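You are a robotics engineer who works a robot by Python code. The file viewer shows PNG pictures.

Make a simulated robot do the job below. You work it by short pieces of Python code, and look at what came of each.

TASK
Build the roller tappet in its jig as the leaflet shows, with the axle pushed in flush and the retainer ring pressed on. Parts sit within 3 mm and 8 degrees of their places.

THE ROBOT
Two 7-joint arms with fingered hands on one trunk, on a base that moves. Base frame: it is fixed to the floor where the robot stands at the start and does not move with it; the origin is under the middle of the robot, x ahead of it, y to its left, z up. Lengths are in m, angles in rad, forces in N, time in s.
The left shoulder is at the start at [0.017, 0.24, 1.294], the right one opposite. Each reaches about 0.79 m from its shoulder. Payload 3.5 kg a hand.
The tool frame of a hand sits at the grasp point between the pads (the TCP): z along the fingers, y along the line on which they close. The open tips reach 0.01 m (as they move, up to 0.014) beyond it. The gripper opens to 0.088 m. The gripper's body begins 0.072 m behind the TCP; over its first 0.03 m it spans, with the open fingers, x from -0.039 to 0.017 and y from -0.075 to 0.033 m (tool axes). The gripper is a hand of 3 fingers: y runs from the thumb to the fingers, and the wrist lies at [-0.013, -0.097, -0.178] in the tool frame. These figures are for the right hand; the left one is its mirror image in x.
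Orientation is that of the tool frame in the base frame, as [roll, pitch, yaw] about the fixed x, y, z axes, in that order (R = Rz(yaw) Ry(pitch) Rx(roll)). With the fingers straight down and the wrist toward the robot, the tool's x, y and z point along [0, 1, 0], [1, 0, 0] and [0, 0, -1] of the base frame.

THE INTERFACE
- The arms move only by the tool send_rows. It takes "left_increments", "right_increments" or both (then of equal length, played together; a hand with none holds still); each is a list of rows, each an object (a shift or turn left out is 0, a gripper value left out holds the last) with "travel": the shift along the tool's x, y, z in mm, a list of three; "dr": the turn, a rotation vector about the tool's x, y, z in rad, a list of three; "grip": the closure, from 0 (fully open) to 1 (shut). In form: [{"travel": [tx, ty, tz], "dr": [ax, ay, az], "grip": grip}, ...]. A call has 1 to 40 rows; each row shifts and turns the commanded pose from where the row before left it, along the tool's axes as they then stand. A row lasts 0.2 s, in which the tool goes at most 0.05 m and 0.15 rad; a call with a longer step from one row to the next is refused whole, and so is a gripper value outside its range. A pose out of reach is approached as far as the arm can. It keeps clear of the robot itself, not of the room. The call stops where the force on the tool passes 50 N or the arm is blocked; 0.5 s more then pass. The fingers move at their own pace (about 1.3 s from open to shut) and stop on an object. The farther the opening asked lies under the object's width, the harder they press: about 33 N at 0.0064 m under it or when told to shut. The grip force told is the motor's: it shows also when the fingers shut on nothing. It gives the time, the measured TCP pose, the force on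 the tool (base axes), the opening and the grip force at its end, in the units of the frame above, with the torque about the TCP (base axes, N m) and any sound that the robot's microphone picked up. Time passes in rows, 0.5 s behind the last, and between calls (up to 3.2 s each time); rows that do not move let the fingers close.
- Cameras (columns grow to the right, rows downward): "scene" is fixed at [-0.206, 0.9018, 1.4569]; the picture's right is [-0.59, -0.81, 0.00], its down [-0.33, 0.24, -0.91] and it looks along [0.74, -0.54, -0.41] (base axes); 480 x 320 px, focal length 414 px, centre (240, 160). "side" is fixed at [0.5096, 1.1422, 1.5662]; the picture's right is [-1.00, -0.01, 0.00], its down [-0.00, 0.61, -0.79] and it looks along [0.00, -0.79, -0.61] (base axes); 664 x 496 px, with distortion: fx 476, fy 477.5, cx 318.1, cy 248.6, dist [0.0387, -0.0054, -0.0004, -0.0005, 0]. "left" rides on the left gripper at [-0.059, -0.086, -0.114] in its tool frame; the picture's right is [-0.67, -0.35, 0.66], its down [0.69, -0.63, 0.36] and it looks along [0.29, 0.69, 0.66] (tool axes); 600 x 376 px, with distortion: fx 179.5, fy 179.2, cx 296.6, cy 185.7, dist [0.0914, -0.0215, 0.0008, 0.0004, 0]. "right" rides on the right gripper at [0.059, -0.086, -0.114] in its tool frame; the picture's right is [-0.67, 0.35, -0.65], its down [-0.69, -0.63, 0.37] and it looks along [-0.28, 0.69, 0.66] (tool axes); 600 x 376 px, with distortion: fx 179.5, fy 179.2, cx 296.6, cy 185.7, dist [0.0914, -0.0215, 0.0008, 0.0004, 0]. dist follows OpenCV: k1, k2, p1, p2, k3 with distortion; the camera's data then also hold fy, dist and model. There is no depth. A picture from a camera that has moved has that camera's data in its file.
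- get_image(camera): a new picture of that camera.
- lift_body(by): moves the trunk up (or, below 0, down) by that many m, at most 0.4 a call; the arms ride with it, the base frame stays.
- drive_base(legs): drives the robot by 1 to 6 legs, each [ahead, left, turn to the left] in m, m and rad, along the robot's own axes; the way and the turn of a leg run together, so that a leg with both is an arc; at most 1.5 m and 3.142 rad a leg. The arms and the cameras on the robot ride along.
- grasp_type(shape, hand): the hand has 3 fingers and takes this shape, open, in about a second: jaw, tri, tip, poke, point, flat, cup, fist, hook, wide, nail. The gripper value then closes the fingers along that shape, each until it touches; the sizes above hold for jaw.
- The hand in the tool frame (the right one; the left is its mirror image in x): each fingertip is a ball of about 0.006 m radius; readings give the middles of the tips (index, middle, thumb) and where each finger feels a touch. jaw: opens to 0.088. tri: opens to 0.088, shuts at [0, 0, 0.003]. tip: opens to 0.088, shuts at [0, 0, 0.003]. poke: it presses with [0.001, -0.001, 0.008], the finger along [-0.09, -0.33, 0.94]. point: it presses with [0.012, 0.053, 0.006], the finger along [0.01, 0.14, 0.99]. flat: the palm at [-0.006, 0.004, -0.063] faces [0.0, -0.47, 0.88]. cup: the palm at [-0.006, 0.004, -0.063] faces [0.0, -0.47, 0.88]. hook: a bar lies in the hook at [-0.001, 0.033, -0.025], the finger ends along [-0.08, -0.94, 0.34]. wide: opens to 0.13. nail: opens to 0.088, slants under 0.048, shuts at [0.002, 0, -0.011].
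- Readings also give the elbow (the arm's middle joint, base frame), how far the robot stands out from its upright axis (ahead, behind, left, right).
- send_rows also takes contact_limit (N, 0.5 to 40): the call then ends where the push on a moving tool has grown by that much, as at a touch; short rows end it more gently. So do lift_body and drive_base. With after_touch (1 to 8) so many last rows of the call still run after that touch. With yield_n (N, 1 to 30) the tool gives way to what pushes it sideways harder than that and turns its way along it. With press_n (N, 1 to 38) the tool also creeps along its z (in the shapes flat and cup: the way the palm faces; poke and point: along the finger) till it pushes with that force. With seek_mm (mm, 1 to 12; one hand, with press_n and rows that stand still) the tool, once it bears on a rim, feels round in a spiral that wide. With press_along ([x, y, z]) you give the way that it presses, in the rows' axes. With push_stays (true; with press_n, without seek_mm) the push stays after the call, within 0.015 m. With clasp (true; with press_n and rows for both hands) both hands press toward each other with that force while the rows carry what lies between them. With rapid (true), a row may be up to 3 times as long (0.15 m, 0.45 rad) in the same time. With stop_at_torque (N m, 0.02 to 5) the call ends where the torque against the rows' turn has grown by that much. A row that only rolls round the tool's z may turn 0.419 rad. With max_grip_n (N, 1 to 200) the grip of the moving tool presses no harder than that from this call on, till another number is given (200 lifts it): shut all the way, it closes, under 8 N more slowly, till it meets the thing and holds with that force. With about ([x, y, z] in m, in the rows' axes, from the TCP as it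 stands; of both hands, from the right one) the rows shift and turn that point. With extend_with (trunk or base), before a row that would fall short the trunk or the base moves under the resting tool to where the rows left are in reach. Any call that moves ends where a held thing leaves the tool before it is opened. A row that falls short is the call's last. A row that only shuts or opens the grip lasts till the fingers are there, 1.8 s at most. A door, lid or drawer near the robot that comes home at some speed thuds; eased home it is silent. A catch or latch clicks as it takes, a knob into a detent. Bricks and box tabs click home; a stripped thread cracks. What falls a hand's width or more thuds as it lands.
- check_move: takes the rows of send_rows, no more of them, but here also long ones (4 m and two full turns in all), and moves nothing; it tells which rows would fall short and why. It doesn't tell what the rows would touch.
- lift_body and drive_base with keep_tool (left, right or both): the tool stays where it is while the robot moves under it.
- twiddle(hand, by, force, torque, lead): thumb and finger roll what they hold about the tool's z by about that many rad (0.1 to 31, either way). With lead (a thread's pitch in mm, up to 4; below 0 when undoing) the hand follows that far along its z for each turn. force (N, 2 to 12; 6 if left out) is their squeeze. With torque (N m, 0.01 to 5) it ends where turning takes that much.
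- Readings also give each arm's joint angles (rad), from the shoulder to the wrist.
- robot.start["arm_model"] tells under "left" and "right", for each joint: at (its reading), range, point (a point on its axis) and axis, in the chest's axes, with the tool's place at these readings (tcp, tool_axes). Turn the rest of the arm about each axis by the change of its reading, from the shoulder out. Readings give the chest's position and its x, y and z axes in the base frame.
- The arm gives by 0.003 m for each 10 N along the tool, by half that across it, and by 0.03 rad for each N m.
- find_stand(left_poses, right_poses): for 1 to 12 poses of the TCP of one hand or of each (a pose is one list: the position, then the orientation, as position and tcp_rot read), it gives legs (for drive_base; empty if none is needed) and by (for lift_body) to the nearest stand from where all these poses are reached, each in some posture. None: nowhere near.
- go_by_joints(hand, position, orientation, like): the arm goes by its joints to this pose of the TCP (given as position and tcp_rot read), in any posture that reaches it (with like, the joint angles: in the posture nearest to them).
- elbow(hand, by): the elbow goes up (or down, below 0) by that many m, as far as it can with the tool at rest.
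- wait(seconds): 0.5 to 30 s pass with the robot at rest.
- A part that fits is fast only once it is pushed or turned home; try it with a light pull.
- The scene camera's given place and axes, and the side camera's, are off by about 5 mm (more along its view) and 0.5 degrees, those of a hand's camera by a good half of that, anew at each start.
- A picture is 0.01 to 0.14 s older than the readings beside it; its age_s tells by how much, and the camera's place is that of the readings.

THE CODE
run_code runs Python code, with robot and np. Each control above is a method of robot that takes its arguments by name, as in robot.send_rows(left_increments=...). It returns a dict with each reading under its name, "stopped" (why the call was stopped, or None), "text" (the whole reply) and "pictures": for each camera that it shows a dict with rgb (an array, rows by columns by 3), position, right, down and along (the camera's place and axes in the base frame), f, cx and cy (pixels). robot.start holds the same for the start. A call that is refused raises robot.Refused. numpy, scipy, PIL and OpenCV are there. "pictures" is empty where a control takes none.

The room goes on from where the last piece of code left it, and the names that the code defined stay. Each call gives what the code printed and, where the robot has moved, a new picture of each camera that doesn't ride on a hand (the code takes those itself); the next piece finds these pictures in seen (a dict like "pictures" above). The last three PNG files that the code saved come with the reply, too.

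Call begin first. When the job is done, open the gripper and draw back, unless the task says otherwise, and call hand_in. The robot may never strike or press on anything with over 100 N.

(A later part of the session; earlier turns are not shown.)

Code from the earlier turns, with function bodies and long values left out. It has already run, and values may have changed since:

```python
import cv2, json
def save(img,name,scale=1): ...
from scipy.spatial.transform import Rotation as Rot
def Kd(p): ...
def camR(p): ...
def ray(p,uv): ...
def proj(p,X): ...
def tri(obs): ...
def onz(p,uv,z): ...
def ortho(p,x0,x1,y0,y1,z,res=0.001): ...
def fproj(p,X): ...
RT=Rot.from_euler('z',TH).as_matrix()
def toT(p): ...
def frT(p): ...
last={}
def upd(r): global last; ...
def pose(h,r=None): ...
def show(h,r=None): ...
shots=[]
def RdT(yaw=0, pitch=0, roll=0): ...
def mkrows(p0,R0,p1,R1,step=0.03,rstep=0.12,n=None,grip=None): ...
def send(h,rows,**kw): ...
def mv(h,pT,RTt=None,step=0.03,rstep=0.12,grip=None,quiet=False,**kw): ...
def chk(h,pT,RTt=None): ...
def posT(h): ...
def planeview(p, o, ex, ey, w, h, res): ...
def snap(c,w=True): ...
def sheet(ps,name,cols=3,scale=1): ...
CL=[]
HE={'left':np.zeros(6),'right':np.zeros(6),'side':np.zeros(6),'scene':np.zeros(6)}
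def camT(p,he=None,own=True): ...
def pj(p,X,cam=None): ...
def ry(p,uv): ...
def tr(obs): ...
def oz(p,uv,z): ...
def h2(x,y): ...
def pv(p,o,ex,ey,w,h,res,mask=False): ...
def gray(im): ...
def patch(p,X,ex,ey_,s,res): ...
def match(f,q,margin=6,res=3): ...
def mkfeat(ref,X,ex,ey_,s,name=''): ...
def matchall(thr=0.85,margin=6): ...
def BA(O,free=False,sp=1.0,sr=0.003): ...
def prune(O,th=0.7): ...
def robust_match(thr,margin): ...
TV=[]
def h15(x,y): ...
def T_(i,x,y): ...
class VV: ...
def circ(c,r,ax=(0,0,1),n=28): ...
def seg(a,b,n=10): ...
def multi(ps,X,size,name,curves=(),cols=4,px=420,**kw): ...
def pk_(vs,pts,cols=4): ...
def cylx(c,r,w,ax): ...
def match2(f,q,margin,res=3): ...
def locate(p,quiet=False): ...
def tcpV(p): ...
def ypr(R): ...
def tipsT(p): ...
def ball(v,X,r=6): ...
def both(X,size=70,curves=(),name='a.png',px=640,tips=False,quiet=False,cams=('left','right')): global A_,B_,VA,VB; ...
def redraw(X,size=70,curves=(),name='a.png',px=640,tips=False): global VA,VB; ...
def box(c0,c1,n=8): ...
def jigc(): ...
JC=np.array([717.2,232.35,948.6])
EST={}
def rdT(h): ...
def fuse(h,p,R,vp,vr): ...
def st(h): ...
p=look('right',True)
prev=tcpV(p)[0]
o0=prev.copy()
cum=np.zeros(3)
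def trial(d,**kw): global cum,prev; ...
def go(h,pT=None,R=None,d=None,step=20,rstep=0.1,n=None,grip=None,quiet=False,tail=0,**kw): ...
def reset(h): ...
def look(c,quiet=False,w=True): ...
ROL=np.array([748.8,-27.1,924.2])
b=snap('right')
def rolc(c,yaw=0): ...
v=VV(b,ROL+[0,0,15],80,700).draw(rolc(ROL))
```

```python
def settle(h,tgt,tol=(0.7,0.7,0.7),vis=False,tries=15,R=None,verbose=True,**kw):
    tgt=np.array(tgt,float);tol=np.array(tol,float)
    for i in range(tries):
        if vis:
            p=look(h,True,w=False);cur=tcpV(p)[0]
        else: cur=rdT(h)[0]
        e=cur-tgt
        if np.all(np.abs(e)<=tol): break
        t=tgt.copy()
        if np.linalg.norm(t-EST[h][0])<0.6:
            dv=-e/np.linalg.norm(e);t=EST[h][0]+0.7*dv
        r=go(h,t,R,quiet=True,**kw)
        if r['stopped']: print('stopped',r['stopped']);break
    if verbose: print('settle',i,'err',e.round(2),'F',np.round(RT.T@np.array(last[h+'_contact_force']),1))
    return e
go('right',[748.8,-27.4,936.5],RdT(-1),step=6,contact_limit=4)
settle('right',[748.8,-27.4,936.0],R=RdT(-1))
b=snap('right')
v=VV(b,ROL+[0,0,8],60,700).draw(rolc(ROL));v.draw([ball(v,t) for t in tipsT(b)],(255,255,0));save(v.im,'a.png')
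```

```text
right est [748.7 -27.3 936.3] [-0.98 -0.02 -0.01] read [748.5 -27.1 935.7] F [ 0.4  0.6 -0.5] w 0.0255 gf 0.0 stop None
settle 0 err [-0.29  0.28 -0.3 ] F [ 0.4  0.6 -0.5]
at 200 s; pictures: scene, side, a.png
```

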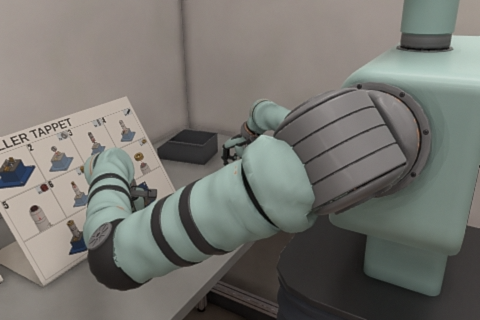

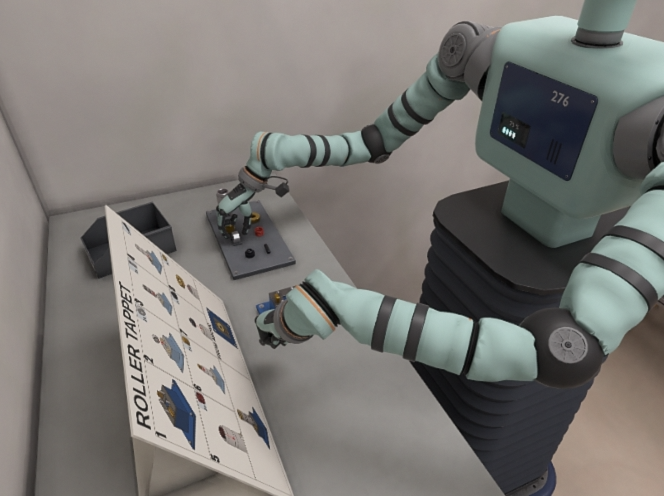

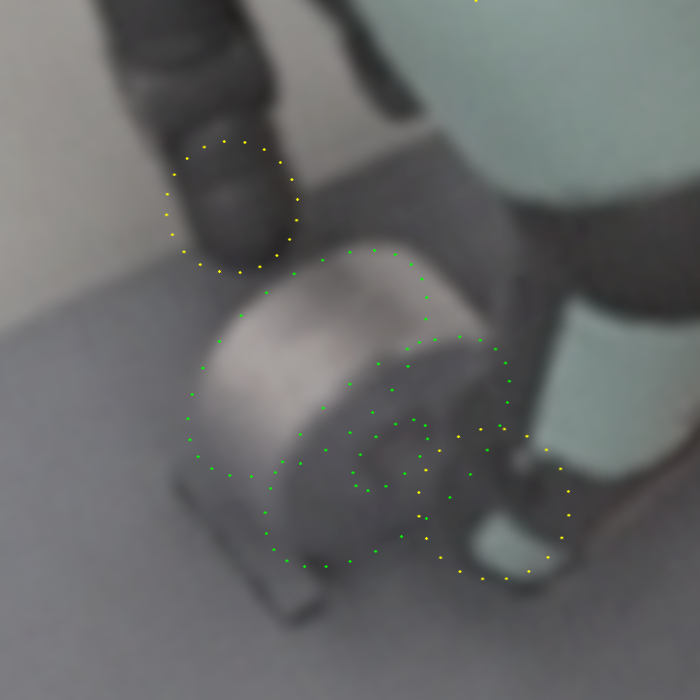

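```python
MOUNT={}
for c in('left','right'):
    ms=[];Rs=[]
    for p in shots:
        if p['cam']==c and 'tcp' in p:
            pt,Rt=p['tcp'];ms.append(Rt.T@(p['position']-pt)*1000);Rs.append(Rt.T@camR(p))
    ms=np.array(ms);print(c,len(ms),np.median(ms,0),ms.std(0));
    if c=='right': print(ms[-30:].round(1))
    MOUNT[c]=(np.median(ms,0),Rot.from_matrix(np.array(Rs)).mean().as_matrix())
def tcpV(p):
    o,R=camT(p);he=HE[p['cam']];m,Rm=MOUNT[p['cam']]
    Rn=R@Rot.from_rotvec(he[:3]).as_matrix().T;on=o-Rn@he[3:]
    Rt=Rn@Rm.T;return on-Rt@m,Rt
ps=[p for p in shots if p['cam']=='right' and 'fix' in p and p['id']>40]
for p in ps: print(p['id'],tcpV(p)[0].round(2),ypr(tcpV(p)[1]))
```

```text
left 13 [ -58.2065  -86.4974 -114.1338] [0.8122 0.9418 0.9759]
right 80 [  58.545   -85.832  -113.6211] [0.8837 0.984  0.8489]
[[  58.5  -85.2 -112.6]
 [  58.3  -85.8 -112.8]
 [  58.7  -85.2 -113.4]
 [  59.1  -86.4 -114.4]
 [  59.2  -86.2 -114.7]
 [  59.2  -86.2 -114.7]
 [  59.6  -86.9 -113.4]
 [  57.7  -87.1 -113. ]
 [  59.   -84.8 -113.5]
 [  58.9  -85.1 -113.3]
 [  59.1  -84.9 -113.5]
 [  59.   -85.  -113.5]
 [  59.   -84.8 -113.5]
 [  57.4  -86.3 -113.8]
 [  57.4  -86.5 -113.6]
 [  57.4  -86.3 -113.8]
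 [  57.4  -86.6 -114.4]
 [  57.4  -86.8 -114.4]
 [  57.4  -86.5 -114.6]
 [  57.3  -86.8 -114.4]
 [  57.3  -86.6 -114.6]
 [  57.3  -86.6 -114.6]
 [  57.3  -86.6 -114.6]
 [  58.9  -86.  -111.4]
 [  59.9  -87.3 -114.1]
 [  60.1  -86.7 -114.2]
 [  58.4  -83.5 -114.6]
 [  58.4  -83.6 -114.5]
 [  59.1  -86.6 -112.7]
 [  58.4  -85.6 -114.4]]
41 [717.58 231.93 979.87] [ 0.1   0.11 -0.07]
42 [717.58 231.93 979.86] [ 0.1   0.11 -0.07]
43 [717.81 231.39 979.28] [ 0.1   0.11 -0.07]
44 [718.4  232.28 979.76] [ 0.11  0.11 -0.06]
45 [718.67 231.71 979.12] [ 0.11  0.1  -0.07]
46 [717.54 231.58 978.61] [ 0.09  0.12 -0.08]
47 [717.76 231.05 980.08] [ 0.11  0.11 -0.06]
48 [716.86 232.31 989.58] [ 0.11  0.11 -0.07]
49 [717.23 231.56 979.23] [ 0.1   0.12 -0.08]
50 [717.25 231.58 979.3 ] [ 0.1   0.12 -0.08]
51 [717.19 231.36 989.5 ] [ 0.1   0.11 -0.07]
52 [718.31 231.43 992.94] [ 0.11  0.1  -0.09]
53 [717.71 231.31 989.4 ] [ 0.1   0.11 -0.07]
54 [718.38 231.67 992.65] [ 0.1   0.09 -0.09]
55 [717.05 231.56 989.26] [ 0.12  0.11 -0.06]
56 [717.9  232.01 992.7 ] [ 0.1   0.11 -0.08]
57 [717.85 232.23 989.91] [ 0.11  0.12 -0.07]
58 [718.29 231.58 992.93] [ 0.09  0.12 -0.09]
59 [716.95 231.7  989.41] [ 0.1   0.11 -0.08]
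60 [717.5  231.45 992.21] [ 0.08  0.13 -0.1 ]
61 [717.92 231.9  989.51] [ 0.12  0.1  -0.07]
62 [717.8  231.85 992.96] [ 0.09  0.11 -0.09]
63 [717.81 231.78 989.69] [ 0.09  0.13 -0.08]
64 [717.76 231.55 992.78] [ 0.11  0.09 -0.09]
65 [718.2  230.8  989.68] [ 0.11  0.12 -0.06]
66 [718.21 230.81 989.71] [ 0.11  0.12 -0.07]
67 [717.4  232.25 994.87] [ 0.12 -0.27  0.16]
68 [718.02 231.43 999.92] [ 0.08 -0.26  0.19]
69 [ 717.87  231.74 1001.38] [ 0.11 -0.25  0.2 ]
70 [ 718.03  231.46 1002.94] [ 0.11 -0.25  0.19]
71 [ 717.39  231.68 1012.36] [ 0.11 -0.27  0.18]
72 [ 718.08  231.54 1002.52] [ 0.11 -0.09  0.09]
73 [718.09 231.54 997.3 ] [ 0.1  -0.1   0.09]
74 [717.88 231.43 994.46] [ 0.1  -0.12  0.1 ]
75 [717.78 231.86 992.92] [ 0.1  -0.11  0.09]
76 [717.61 231.69 989.49] [ 0.08 -0.1   0.08]
77 [717.43 231.71 989.56] [ 0.08 -0.1   0.08]
78 [717.48 231.7  989.57] [ 0.08 -0.1   0.08]
79 [717.7  231.39 989.05] [ 0.1  -0.11  0.1 ]
80 [717.46 231.72 988.47] [ 0.09 -0.12  0.08]
81 [717.64 231.49 987.9 ] [ 0.1  -0.11  0.1 ]
82 [717.62 231.42 987.86] [ 0.1  -0.11  0.09]
83 [717.64 231.41 987.87] [ 0.09 -0.11  0.09]
84 [717.64 231.42 987.87] [ 0.09 -0.11  0.09]
85 [717.88 231.05 987.37] [ 0.1  -0.11  0.08]
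86 [717.64 231.36 986.73] [ 0.1  -0.12  0.08]
87 [717.59 231.45 986.72] [ 0.11 -0.11  0.1 ]
88 [717.59 231.48 986.75] [ 0.11 -0.12  0.11]
89 [718.66 231.51 986.06] [ 0.1  -0.1   0.07]
90 [718.77 231.59 986.21] [ 0.1  -0.11  0.08]
91 [718.73 231.59 986.22] [ 0.1  -0.12  0.09]
92 [718.72 231.62 986.22] [ 0.1  -0.11  0.09]
93 [718.74 231.61 986.22] [ 0.1  -0.11  0.1 ]
94 [718.73 231.62 986.21] [ 0.1  -0.12  0.09]
95 [718.73 231.63 986.22] [ 0.1  -0.12  0.09]
96 [717.76 231.46 987.23] [ 0.1  -0.1   0.11]
97 [717.69 231.4  988.16] [ 0.1 -0.1  0.1]
98 [717.75 231.57 989.14] [ 0.09 -0.12  0.09]
99 [717.47 232.   990.26] [ 0.07 -0.12  0.07]
100 [717.59 231.83 990.28] [ 0.08 -0.13  0.08]
at 200 s; pictures: none, as the robot has not moved
```

```python
MOUNT['right']=(np.array([58.6,-86.0,-113.8]),MOUNT['right'][1]);MOUNT['left']=(np.array([-58.6,-86.0,-113.8]),MOUNT['left'][1])
def go(h,pT=None,R=None,d=None,step=20,rstep=0.1,n=None,grip=None,quiet=False,tail=0,**kw):
    e=EST[h];p0,R0=e[0],e[1]
    p1=p0+np.array(d,float) if d is not None else (p0 if pT is None else np.array(pT,float)); R1=R0 if R is None else R
    rows=mkrows(p0/1000,R0,p1/1000,R1,step/1000,rstep,n=n,grip=grip)+[{}]*tail
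    for i in range(0,len(rows),40):
        r=send(h,rows[i:i+40],**kw)
        if r['stopped']: break
    pr,Rr_=rdT(h)
    if r['stopped'] or np.linalg.norm(pr-p1)>5 or 'press_n' in kw: reset(h)
    else:
        L=np.linalg.norm(p1-p0);ang=np.linalg.norm(Rot.from_matrix(R0.T@R1).as_rotvec())
        e[0]=p1.copy();e[1]=R1.copy();e[2]+=0.003+min(0.002*L,0.5)**2;e[3]+=2e-8+min(3e-6*L+0.001*ang,0.002)**2
        if L>0.4 or ang>0.002:
            F=np.linalg.norm(r[h+'_contact_force'])
            fuse(h,pr,Rr_,0.6+(0.2*F)**2*(F>2.5),1e-5)
    if not quiet: st(h)
    return r
def reset(h): p,R=rdT(h);EST[h]=[p,R,0.6,1e-5]
def look(c,quiet=False,w=True):
    p=snap(c,w);x=locate(p,quiet)
    if x is not None:
        o,R=tcpV(p);fuse(c,o,R,0.16,3e-7)
        if not quiet: print('  tcpV',o.round(2),'ypr',ypr(R))
    return p
def grip(h,g,**kw):
    r=send(h,[{'grip':g}],**kw);st(h);print([ (k,v) for k,v in r.items() if k.startswith(h) and ('tip' in k or 'touch' in k)],[l for l in r['text'].split('\n') if 'sound' in l or 'heard' in l]);return r
r=grip('right',1.0,max_grip_n=7)
send('right',[{}]*3);print(last['text'])
b=snap('right')
v=VV(b,ROL+[0,0,8],60,700).draw(rolc(ROL));v.draw([ball(v,t) for t in tipsT(b)],(255,255,0));save(v.im,'a.png')
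```

```text
right est [748.7 -27.3 936.3] [-0.98 -0.02 -0.01] read [748.1 -27.5 935.9] F [-0.6 -0.8  0.9] w 0.0071 gf 7.2 stop None
[('right_fingertips', [[0.0011, 0.0111, 0.0042], [-0.007, -0.0024, -0.0448], [-0.0001, -0.0106, 0.0028]]), ('right_touch', [[0.0011, 0.0073, 0.004], None, [0.0, -0.0061, 0.0029]])] []
t: 202.7
left_position: [0.5788, 0.6197, 0.9444]
left_tcp_rot: [-3.14, -0.004, 0.923]
left_contact_force: [-0.5, -0.4, -0.3]
left_mean force: [-0.1, 0.06, 0.31]
left_moment: [0.02, 0.03, -0.01]
left_grip_width: 0.0804
left_finger_force: 0.1
left_shape: fist
left_fingertips: [[-0.0056, -0.0051, -0.0483], [0.0079, -0.0051, -0.0488], [-0.0169, 0.0153, -0.0161]]
left_joint angles: [0.894, 0.412, -0.82, 1.237, 1.41, -1.15, -0.031]
left_elbow: [0.2318, 0.7679, 1.1338]
right_position: [0.6995, 0.267, 0.9359]
right_tcp_rot: [3.139, 0.002, 1.958]
right_contact_force: [-0.1, -0.1, -0.6]
right_mean force: [-0.06, -0.12, -0.03]
right_moment: [0.01, 0.03, -0.02]
right_grip_width: 0.0071
right_finger_force: 7.5
right_shape: tip
right_fingertips: [[0.0011, 0.0111, 0.0042], [-0.0059, -0.0034, -0.0485], [-0.0001, -0.0106, 0.0028]]
right_touch: [[0.0015, 0.0071, 0.0042], -, [0.0, -0.0056, 0.0032]]
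right_joint angles: [0.3, 0.585, -0.096, 1.648, 0.881, -1.435, 0.656]
right_elbow: [0.3742, 0.0688, 1.0619]
right joints allow a turn about the tool's z of: [2.443, -1.92]
trunk travel left (down, up): [-0.369, 0.086]
robot x, y, heading: [0.0973, 0.3842, 0.406]
stands out: [0.572, 0.264, 0.378, 0.468]
chest position: [0.0785, 0.3747, 1.2946]
chest axes: [[0.9187, 0.3942, -0.0232], [-0.3943, 0.919, 0.0007], [0.0216, 0.0085, 0.9997]]
at 203 s; pictures: scene, side, a.png
```

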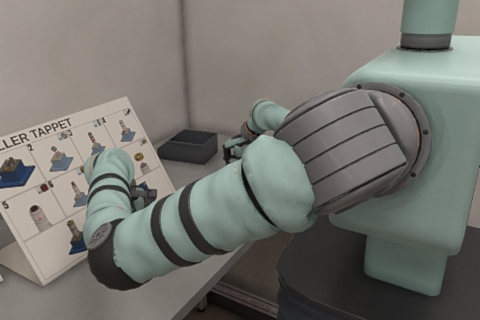

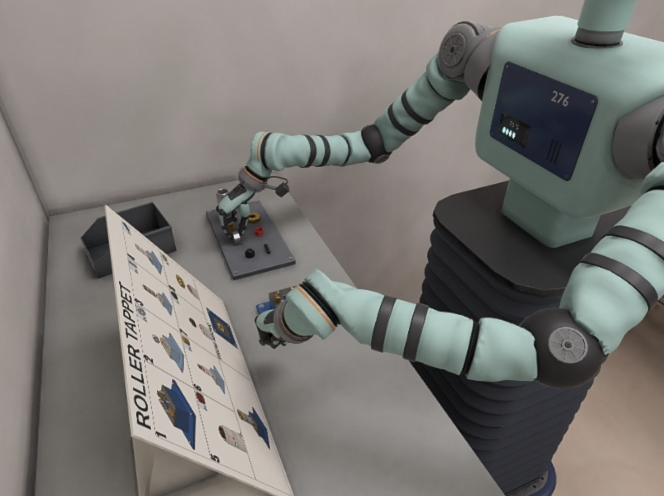

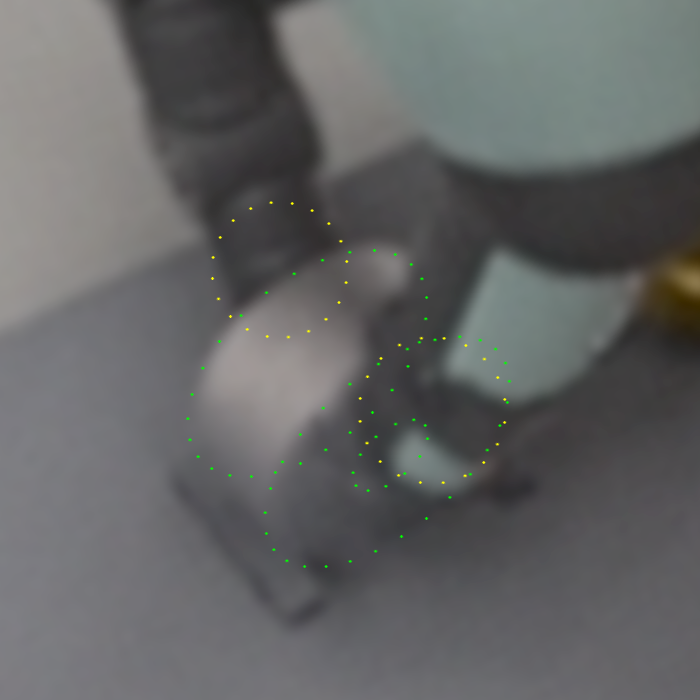

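```python
go('right',d=(0,0,24),step=6)
print(last['right_touch'],last['right_fingertips'])
b=snap('right');v=VV(b,ROL+[0,0,28],70,600).draw(rolc(ROL+[0,0,24]));save(v.im,'b.png')
if last['right_grip_width']>0.004 and not last['stopped']:
    go('right',[748,-20,1010],step=12)
    go('right',[717.2,232.3,1010],RdT(),step=16)
    go('right',[717.0,232.3,982],step=8)
    print(last['right_touch'],last['right_fingertips'])
    both(JC+[0,0,18],60,rolc([717.4,232.6,982-11.7])+box(JC+[-6.8,-9.8,0],JC+[6.8,9.8,0]),tips=True)
```

```text
right est [748.9 -27.6 960.9] [-0.98 -0.03 -0.02] read [749.2 -28.2 961.9] F [-0.4  0.3 -0.4] w 0.0071 gf 6.8 stop None
[[0.0006, 0.0066, 0.0037], None, [0.0001, -0.0062, 0.0036]] [[0.0011, 0.0111, 0.0042], [-0.0059, -0.0034, -0.0485], [-0.0001, -0.0106, 0.0028]]
right est [ 748.3  -20.2 1009.8] [-0.98 -0.04 -0.04] read [ 749.2  -20.7 1009.4] F [-0.9 -0.5 -0.4] w 0.0069 gf 7.3 stop None
right est [ 737.    86.5 1010.3] [-0.47  0.09  0.17] read [ 737.    86.5 1010.3] F [-0.7  0.1 -0.2] w 0.0001 gf 4.7 stop stopped in row 9 (right hand): the held thing left the tool; the commanded pose is now the measured one
right est [716.4 234.1 982.2] [-0.5   0.12  0.14] read [715.9 235.7 982.4] F [-0.1  0.5  0.6] w 0.0001 gf 6.8 stop None
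Traceback (most recent call last):
  File "code33", line 9, in <module>
    print(last['right_touch'],last['right_fingertips'])
          ~~~~^^^^^^^^^^^^^^^
KeyError: 'right_touch'
at 213 s; pictures: scene, side, b.png
```

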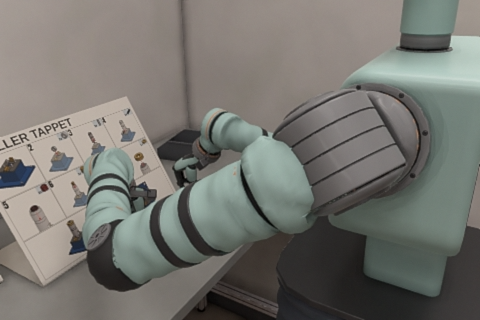

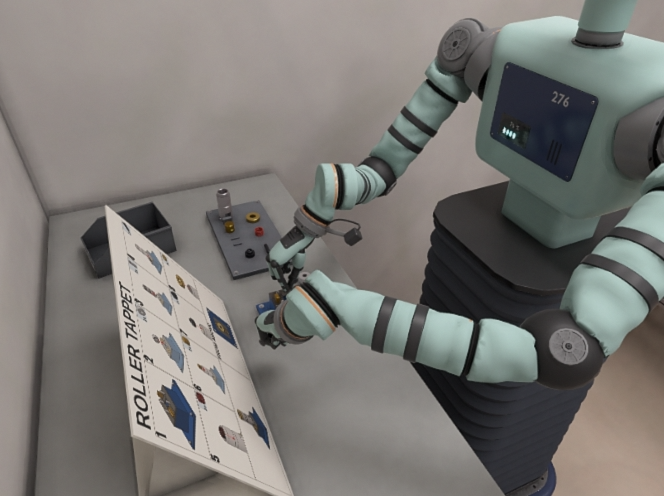

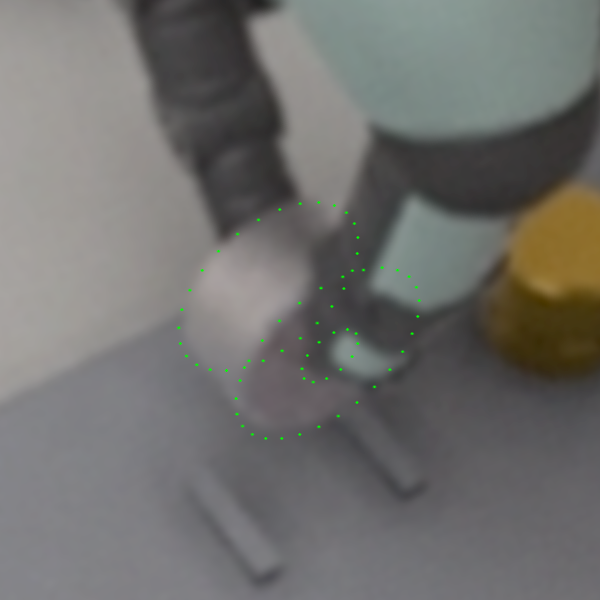

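```python
print(last['text'][-400:])
go('right',[717,200,1050],RdT())
a=snap('left');b=snap('right')
save(a['rgb'],'l.png',2);save(b['rgb'],'r.png',2)
s=snap('side');save(s['rgb'][150:380,150:400],'s.png',4)
```

```text
538, 1.827, 0.695, -1.962, 1.363]
right_elbow: [0.384, 0.2008, 1.0463]
right joints allow a turn about the tool's z of: [0.698, -5.236]
trunk travel left (down, up): [-0.369, 0.085]
robot x, y, heading: [0.0973, 0.3842, 0.406]
stands out: [0.572, 0.264, 0.38, 0.343]
chest position: [0.0773, 0.3739, 1.2937]
chest axes: [[0.9187, 0.3941, -0.0236], [-0.3943, 0.919, -0.0001], [0.0216, 0.0094, 0.9997]]
right est [ 717.7  199.6 1050.1] [ 0.02 -0.03  0.  ] read [ 718.8  198.8 1050.4] F [-0.1 -0.6 -0.5] w 0.0001 gf 6.8 stop None
at 216 s; pictures: scene, side, l.png, r.png, s.png
```

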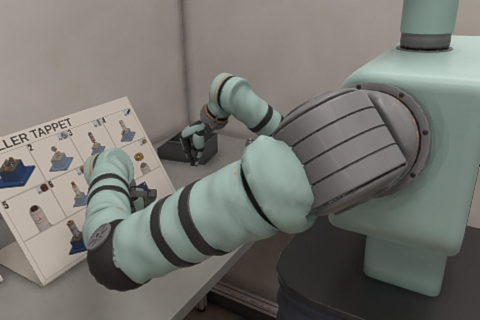

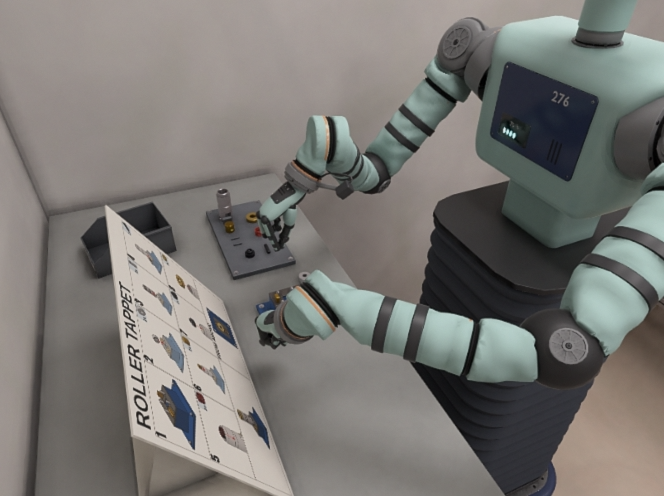

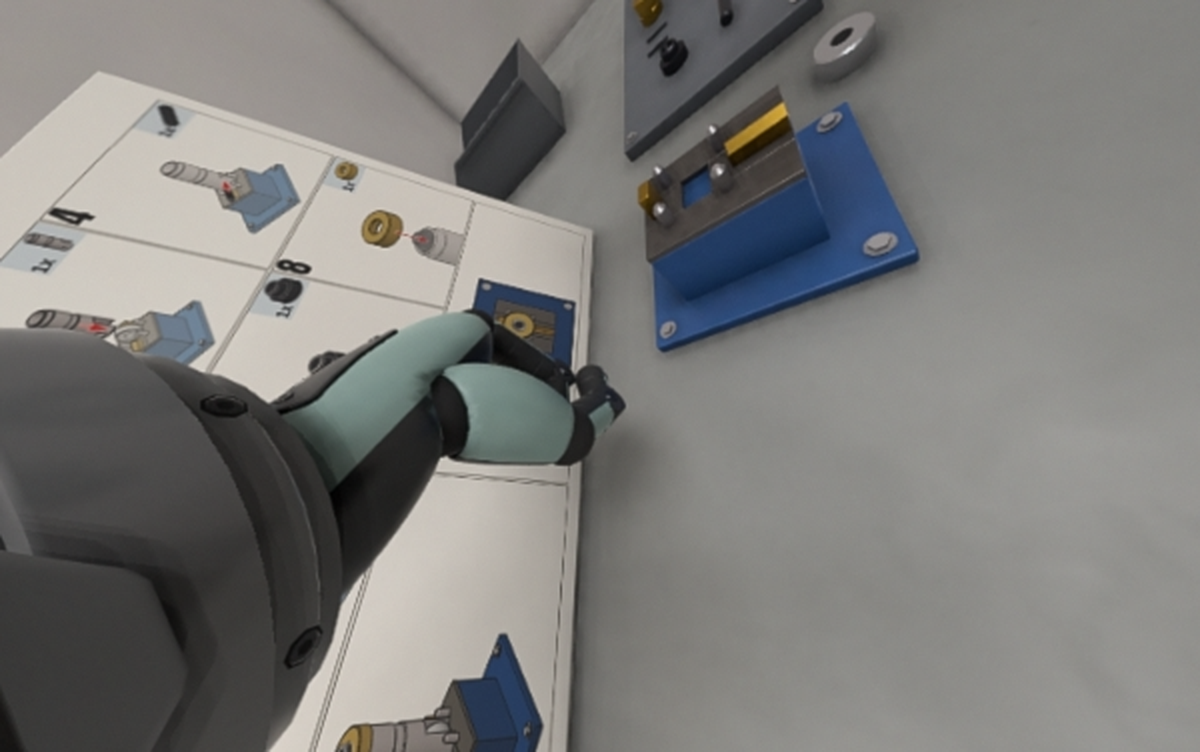

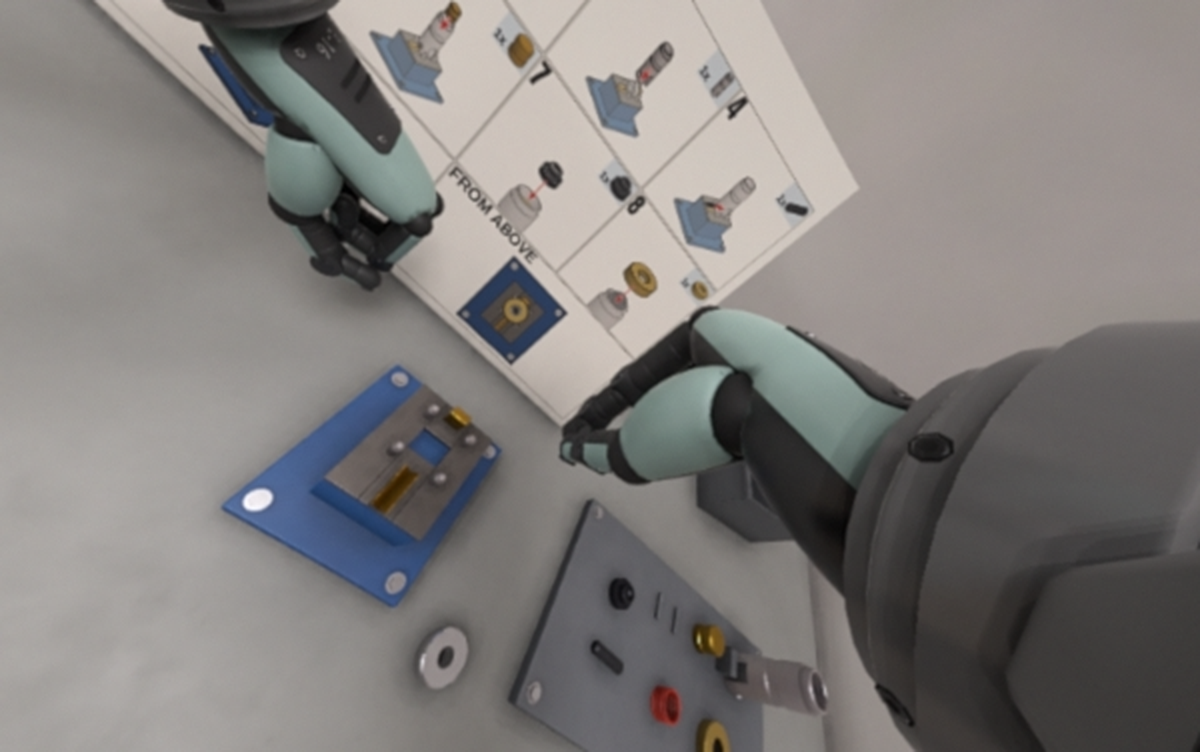

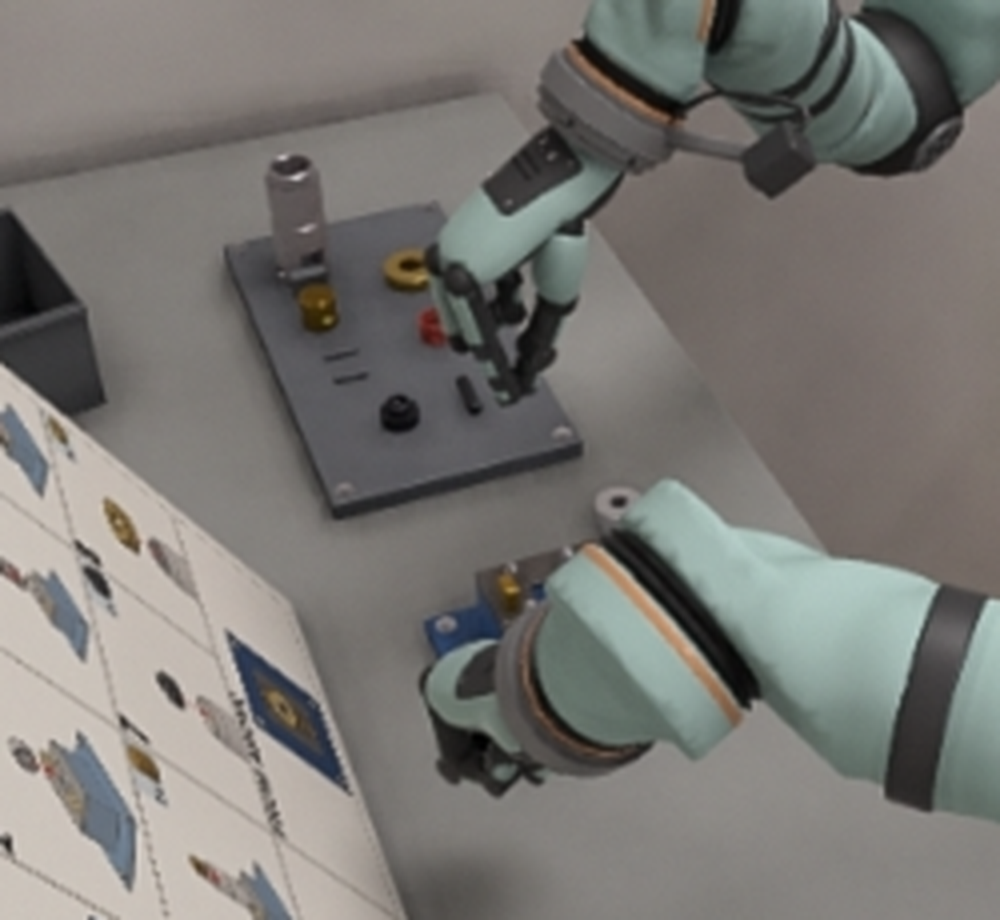

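```python
locate(a);locate(b)
X,e=tr([(a,h2(842,37)),(b,h2(445,657))]);print(X,e)
go('right',[720,110,1010],RdT(),grip=0.55)
c=look('right')
RF=np.array([X[0],X[1],906.4])
vs=multi([a,b,c],RF,50,'a.png',cylx(RF,13,12.7,(0,0,1))+[circ(RF+[0,0,6.35],4,n=12)],cols=3,px=560)
for yaw in(0,30,60):
    print(yaw);chk('right',RF+[0,0,5],RdT(yaw,0,45))
print('place');chk('right',JC+[0,0,12],RdT(90,0,-45));print(RdT(90,0,-45),RdT(0,0,45))
```

```text
locate left 28 shift [ 0.51 -0.85 -0.12] rot [-1.2  1.1  1. ] sd [0.09 0.08 0.08] med px 0.042
locate right 58 shift [-0.36  0.86  0.09] rot [-1.2  0.1 -0.7] sd [0.07 0.09 0.14] med px 0.038
[648.28 143.69 911.67] [array([-0.,  0.]), array([-0.,  0.])]
right est [ 719.9  109.9 1010.1] [ 0.01 -0.02  0.  ] read [ 719.8  109.5 1010.4] F [-0.2 -0.2 -0.3] w 0.038 gf 0.1 stop None
locate right 27 shift [-0.43  0.49  1.  ] rot [ 1.5  0.4 -1.3] sd [0.11 0.11 0.18] med px 0.024
  tcpV [ 721.19  109.72 1010.24] ypr [ 0.12 -0.14 -0.09]
0
every row is in reach
right fingertips at the last pose, as now bent (base frame): [[0.563, 0.399, 0.908], [0.551, 0.355, 0.934], [0.516, 0.378, 0.91]]
30
every row is in reach
right fingertips at the last pose, as now bent (base frame): [[0.553, 0.408, 0.908], [0.565, 0.364, 0.934], [0.524, 0.367, 0.91]]
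60
every row is in reach
right fingertips at the last pose, as now bent (base frame): [[0.541, 0.412, 0.908], [0.573, 0.379, 0.934], [0.536, 0.361, 0.91]]
place
every row is in reach
right fingertips at the last pose, as now bent (base frame): [[0.563, 0.519, 0.958], [0.55, 0.483, 0.993], [0.581, 0.471, 0.959]]
[[-0.7071  0.      0.7071]
 [ 0.      1.     -0.    ]
 [-0.7071  0.     -0.7071]] [[ 0.      1.      0.    ]
 [ 0.7071  0.      0.7071]
 [ 0.7071  0.     -0.7071]]
at 218 s; pictures: scene, side, a.png
```

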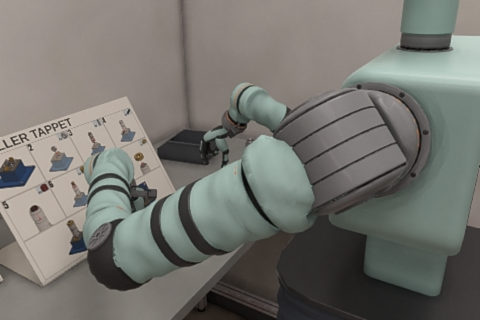

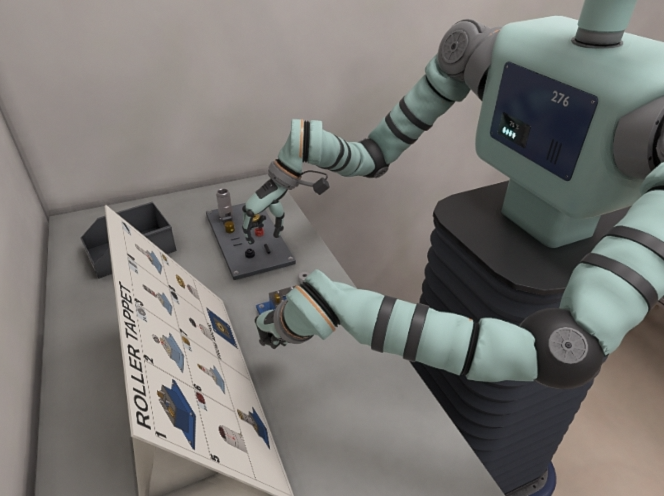

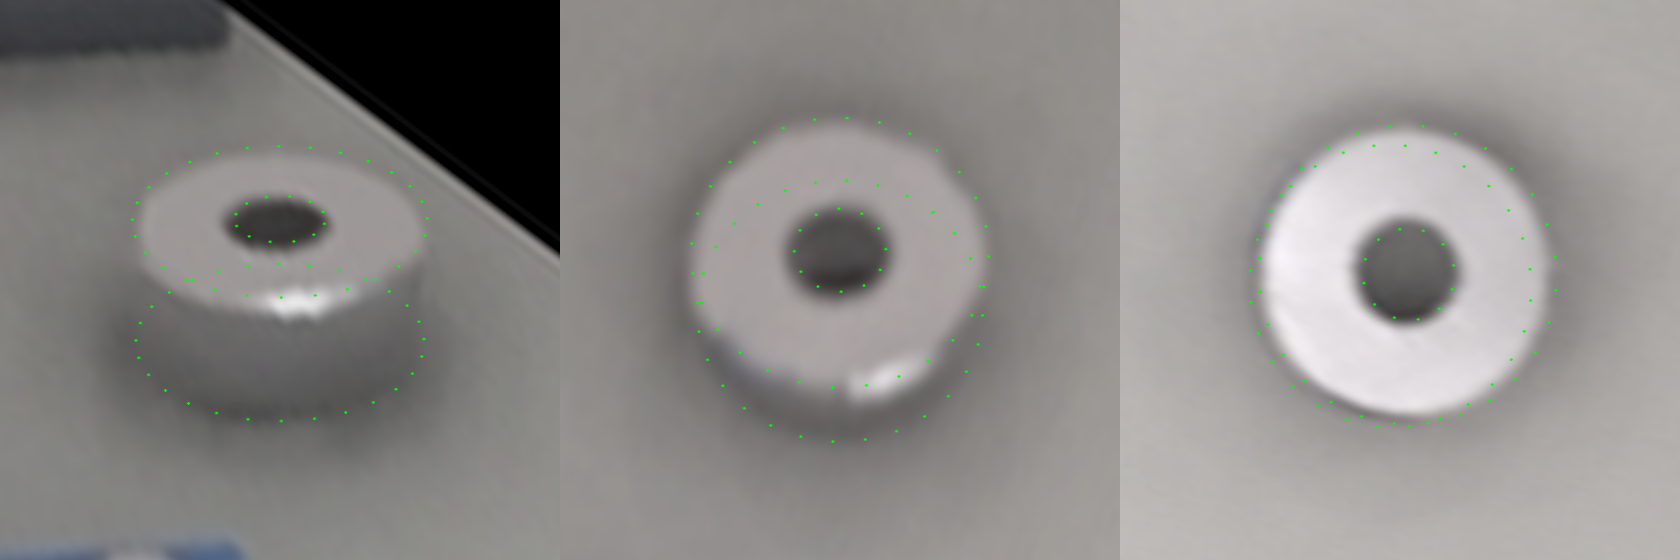

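```python
RF=np.array([648.2,143.7,906.1])
Rp=RdT(15,0,45)
TM=np.array([0.4,0,3.2])  # middle between the tips in the tool frame
go('right',[660,130,1000],Rp)
print(np.round(toT(last['right_elbow']),3),last['right_joint angles'])
go('right',RF-Rp@TM+[0,0,30],Rp,step=10)
go('right',RF-Rp@TM+[0,0,5],Rp,step=5,contact_limit=4)
print(np.round(toT(last['right_elbow']),3),last['right_joint angles'],last['right_fingertips'])
both(RF+[0,0,5],80,cylx(RF,12.7,12,(0,0,1)),tips=True)
print(tipsT(B_))
save(B_['rgb'],'r.png',2)
```

```text
right est [ 660.1  130.3 1000. ] [14.96  0.01 45.  ] read [ 660.4  132.1 1000.1] F [ 0.3 -0.5  0.7] w 0.038 gf 0.2 stop None
[ 0.325 -0.054  1.03 ] [0.152, 0.45, 0.026, 1.873, 1.63, -1.529, 0.679]
right est [648.9 141.3 938.1] [14.94  0.02 45.  ] read [649.  141.9 938.2] F [0.6 0.3 0.8] w 0.038 gf 0.1 stop None
right est [648.9 141.1 913.2] [14.96  0.02 45.  ] read [649.2 140.  914.1] F [-0.3  0.5  0.5] w 0.038 gf 0.1 stop None
[ 0.299 -0.018  1.011] [0.072, 0.309, 0.019, 1.7, 1.531, -1.419, 0.384] [[-0.0004, 0.0246, 0.004], [-0.0067, -0.0024, -0.04], [-0.0002, -0.0254, 0.0021]]
locate left 29 shift [ 0.56 -1.2   0.15] rot [-0.9  0.8 -0. ] sd [0.1  0.08 0.08] med px 0.044
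  tcpV [775.37 343.85 946.16] ypr [-60.14  -0.1    0.23]
locate right 28 shift [ 0.44  0.63 -0.98] rot [-2.7  1.  -0.7] sd [0.26 0.14 0.23] med px 0.045
  tcpV [649.58 141.02 913.19] ypr [14.54  0.22 44.84]
[[672.7427 149.6478 909.9789]
 [655.6155 108.5383 936.8369]
 [624.6499 135.9399 911.6587]]
at 224 s; pictures: scene, side, a.png, r.png
```

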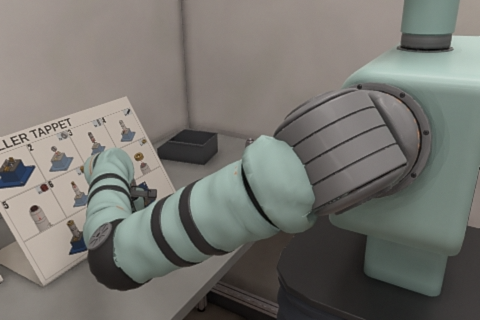

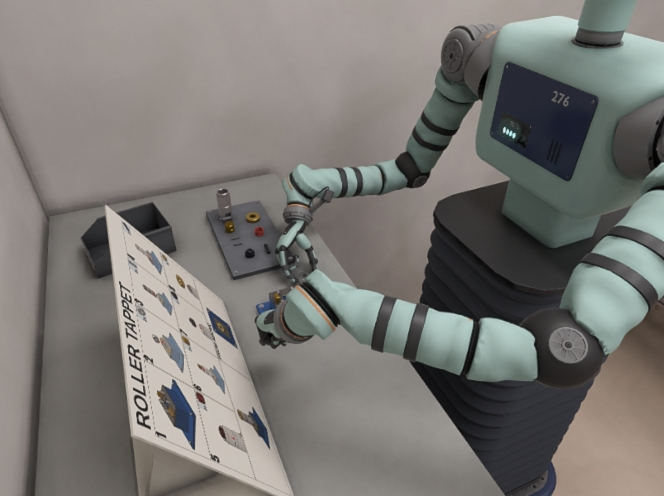

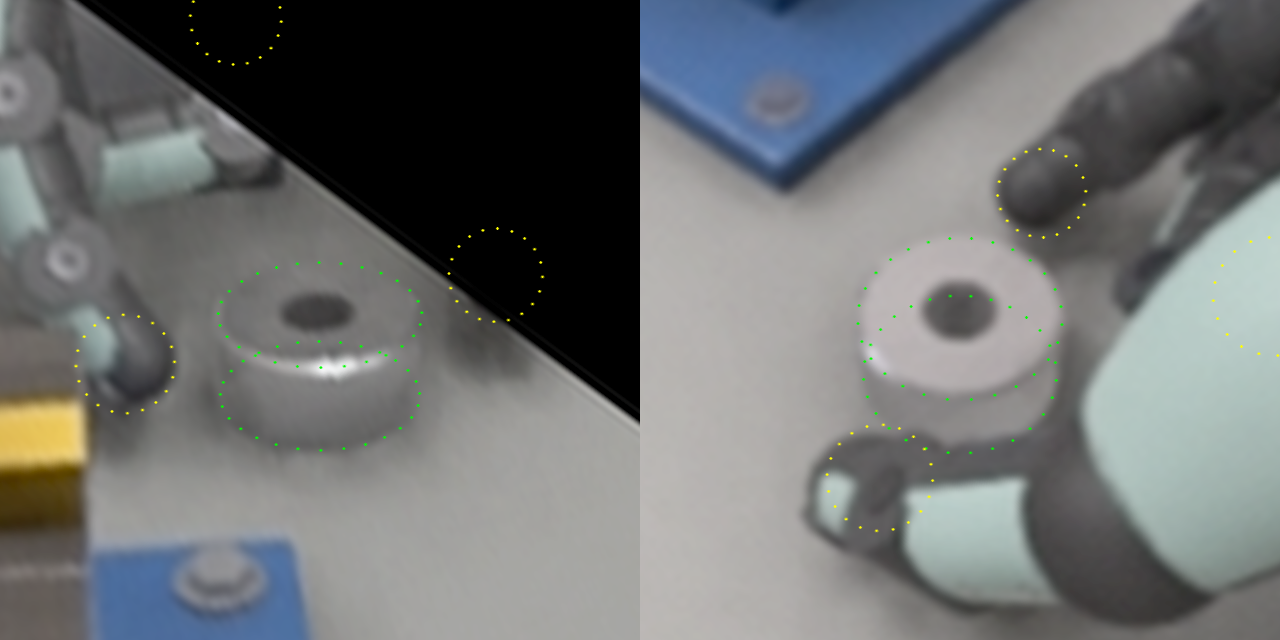

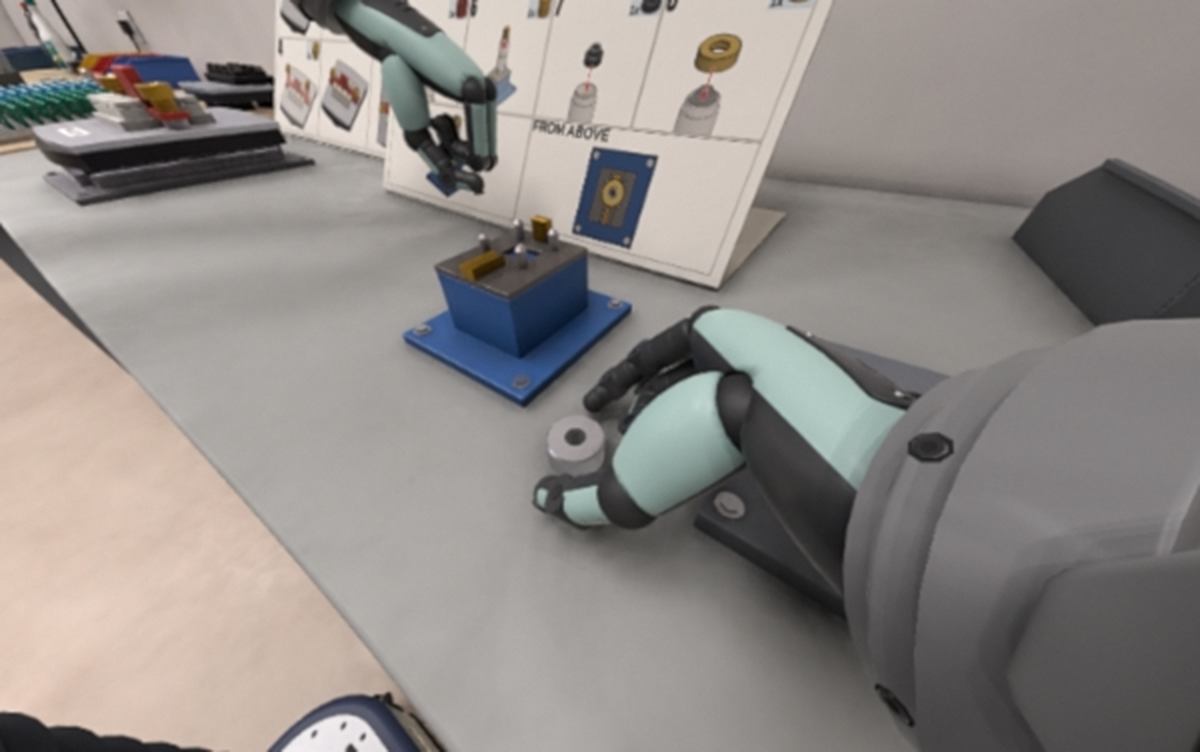

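```python
def F_(h='right'):
    k=h+'_mean force';return np.round(RT.T@np.array(last.get(k,last[h+'_contact_force'])),2)
go('right',RF-Rp@TM+[0,0,0.3],None,step=1,contact_limit=2,tail=3)
print(F_(),last.get('right_touch'))
b=look('right');print(tipsT(b))
```

```text
right est [648.5 141.8 909. ] [14.58  0.27 44.98] read [648.5 141.8 909. ] F [ 0.5 -0.   1.8] w 0.0393 gf 0.0 stop stopped in row 6 (right hand): the force on the tool changed by as much as was asked; the commanded pose now lies on the row's line, as far along as the tool got
[ 0.54 -0.01  1.8 ] [None, None, [-0.0044, -0.029, 0.009]]
locate right 28 shift [0.55 0.49 0.96] rot [-0.1 -1.3 -1.4] sd [0.26 0.14 0.23] med px 0.044
  tcpV [649.55 141.51 909.29] ypr [14.56  0.25 44.85]
[[673.7497 150.9229 906.1301]
 [655.6116 109.0292 932.9359]
 [622.8744 135.5985 907.7088]]
at 226 s; pictures: scene, side
```

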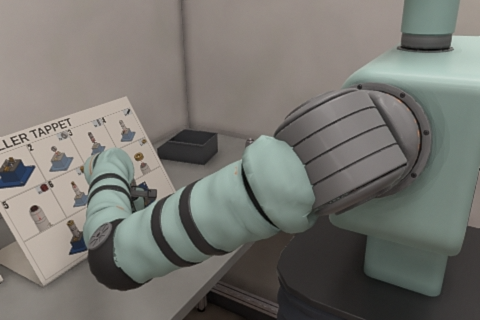

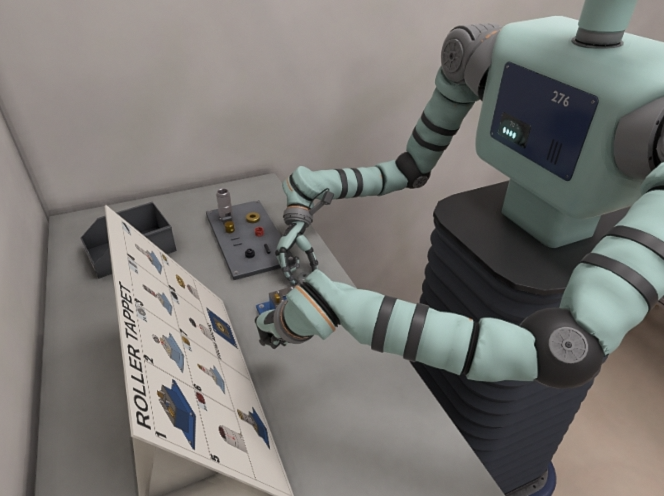

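```python
go('right',d=(0,0.3,0.4),quiet=True)
r=grip('right',1.0,max_grip_n=7);send('right',[{}]*3);print(F_(),last['right_fingertips'],last.get('right_touch'),last['right_grip_width'],last['right_finger_force'])
S0=look('right');print(tipsT(S0))
go('right',d=(0,0,5),step=2)
SS=[]
for i in range(5):
    upd(robot.wait(seconds=2.0 if i else 0.5));p=snap('right',False);SS.append(p)
    print(last['t'],F_(),last['right_fingertips'],last.get('right_touch'),last['right_grip_width'],last['right_finger_force'],last['stopped'])
def crop(p,cx=288,cy=222,r=32,sc=8):
    im=p['rgb'][cy-r:cy+r,cx-r:cx+r];im=cv2.resize(im,None,fx=sc,fy=sc,interpolation=cv2.INTER_LANCZOS4)
    im=(255*(im/255.)**0.75).astype(np.uint8)
    for k in range(0,2*r,8):
        for l in range(0,2*r,8): cv2.circle(im,(k*sc,l*sc),1,(0,255,0),-1)
    return im
sheet([crop(p) for p in [S0]+SS],'a.png')
```

```text
right est [649.3 141.8 909.6] [14.56  0.25 44.85] read [648.9 141.9 909.3] F [ 0.9 -0.1  2.2] w 0.0241 gf 0.0 stop None
[('right_fingertips', [[0.0015, 0.0186, 0.0035], [-0.0067, -0.0024, -0.04], [0.0003, -0.0198, 0.0032]]), ('right_touch', [[-0.004, 0.0186, 0.0089], None, None])] []
[0.57 0.09 2.62] [[0.0002, 0.0153, 0.0035], [-0.0076, -0.0027, -0.0452], [-0.0004, -0.0185, 0.0018]] [[-0.0014, 0.0123, 0.0048], None, [-0.0004, -0.0152, 0.0037]] 0.0207 7.2
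locate right 29 shift [0.66 0.4  1.04] rot [ 0.2 -1.1 -1.2] sd [0.26 0.14 0.23] med px 0.058
  tcpV [649.63 141.78 909.4 ] ypr [14.57  0.17 44.87]
[[663.7787 148.1489 907.0126]
 [657.7841 103.9999 938.2728]
 [631.4764 138.0758 907.8954]]
right est [649.2 141.8 914.6] [14.56  0.21 44.86] read [647.8 141.3 915.3] F [0.5 0.2 0.1] w 0.0203 gf 3.1 stop None
230.3 [-0.11 -0.16 -0.18] [[0.0005, 0.0149, 0.0044], [-0.0073, -0.0031, -0.0457], [-0.0004, -0.0185, 0.0018]] [[0.0009, 0.0113, 0.0044], None, [-0.0007, -0.0141, 0.0013]] 0.0207 3.2 None
232.3 [ 0.01 -0.04 -0.43] [[0.0005, 0.0149, 0.0044], [-0.0073, -0.0031, -0.0457], [-0.0004, -0.0185, 0.0018]] [[-0.0001, 0.0109, 0.0041], None, [-0.0005, -0.0142, 0.0029]] 0.0207 3.3 None
234.3 [-0.08  0.01 -0.38] [[0.0005, 0.0149, 0.0044], [-0.0063, -0.0027, -0.0449], [-0.0004, -0.0185, 0.0018]] [[-0.0007, 0.0107, 0.0039], None, [0.0, -0.0141, 0.0022]] 0.0204 2.5 None
236.3 [-0.12  0.13 -0.49] [[0.0005, 0.0149, 0.0044], [-0.0063, -0.0027, -0.0449], [-0.0004, -0.0185, 0.0018]] [[-0.0002, 0.0111, 0.0032], None, [0.0004, -0.0144, 0.0018]] 0.0204 2.8 None
238.3 [-0.04  0.13 -0.44] [[-0.0008, 0.0156, 0.0044], [-0.0063, -0.0027, -0.0449], [-0.0004, -0.0185, 0.0018]] [[0.0002, 0.0127, 0.0042], None, [-0.0004, -0.0143, 0.0014]] 0.0197 3.1 None
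at 238 s; pictures: scene, side, a.png
```

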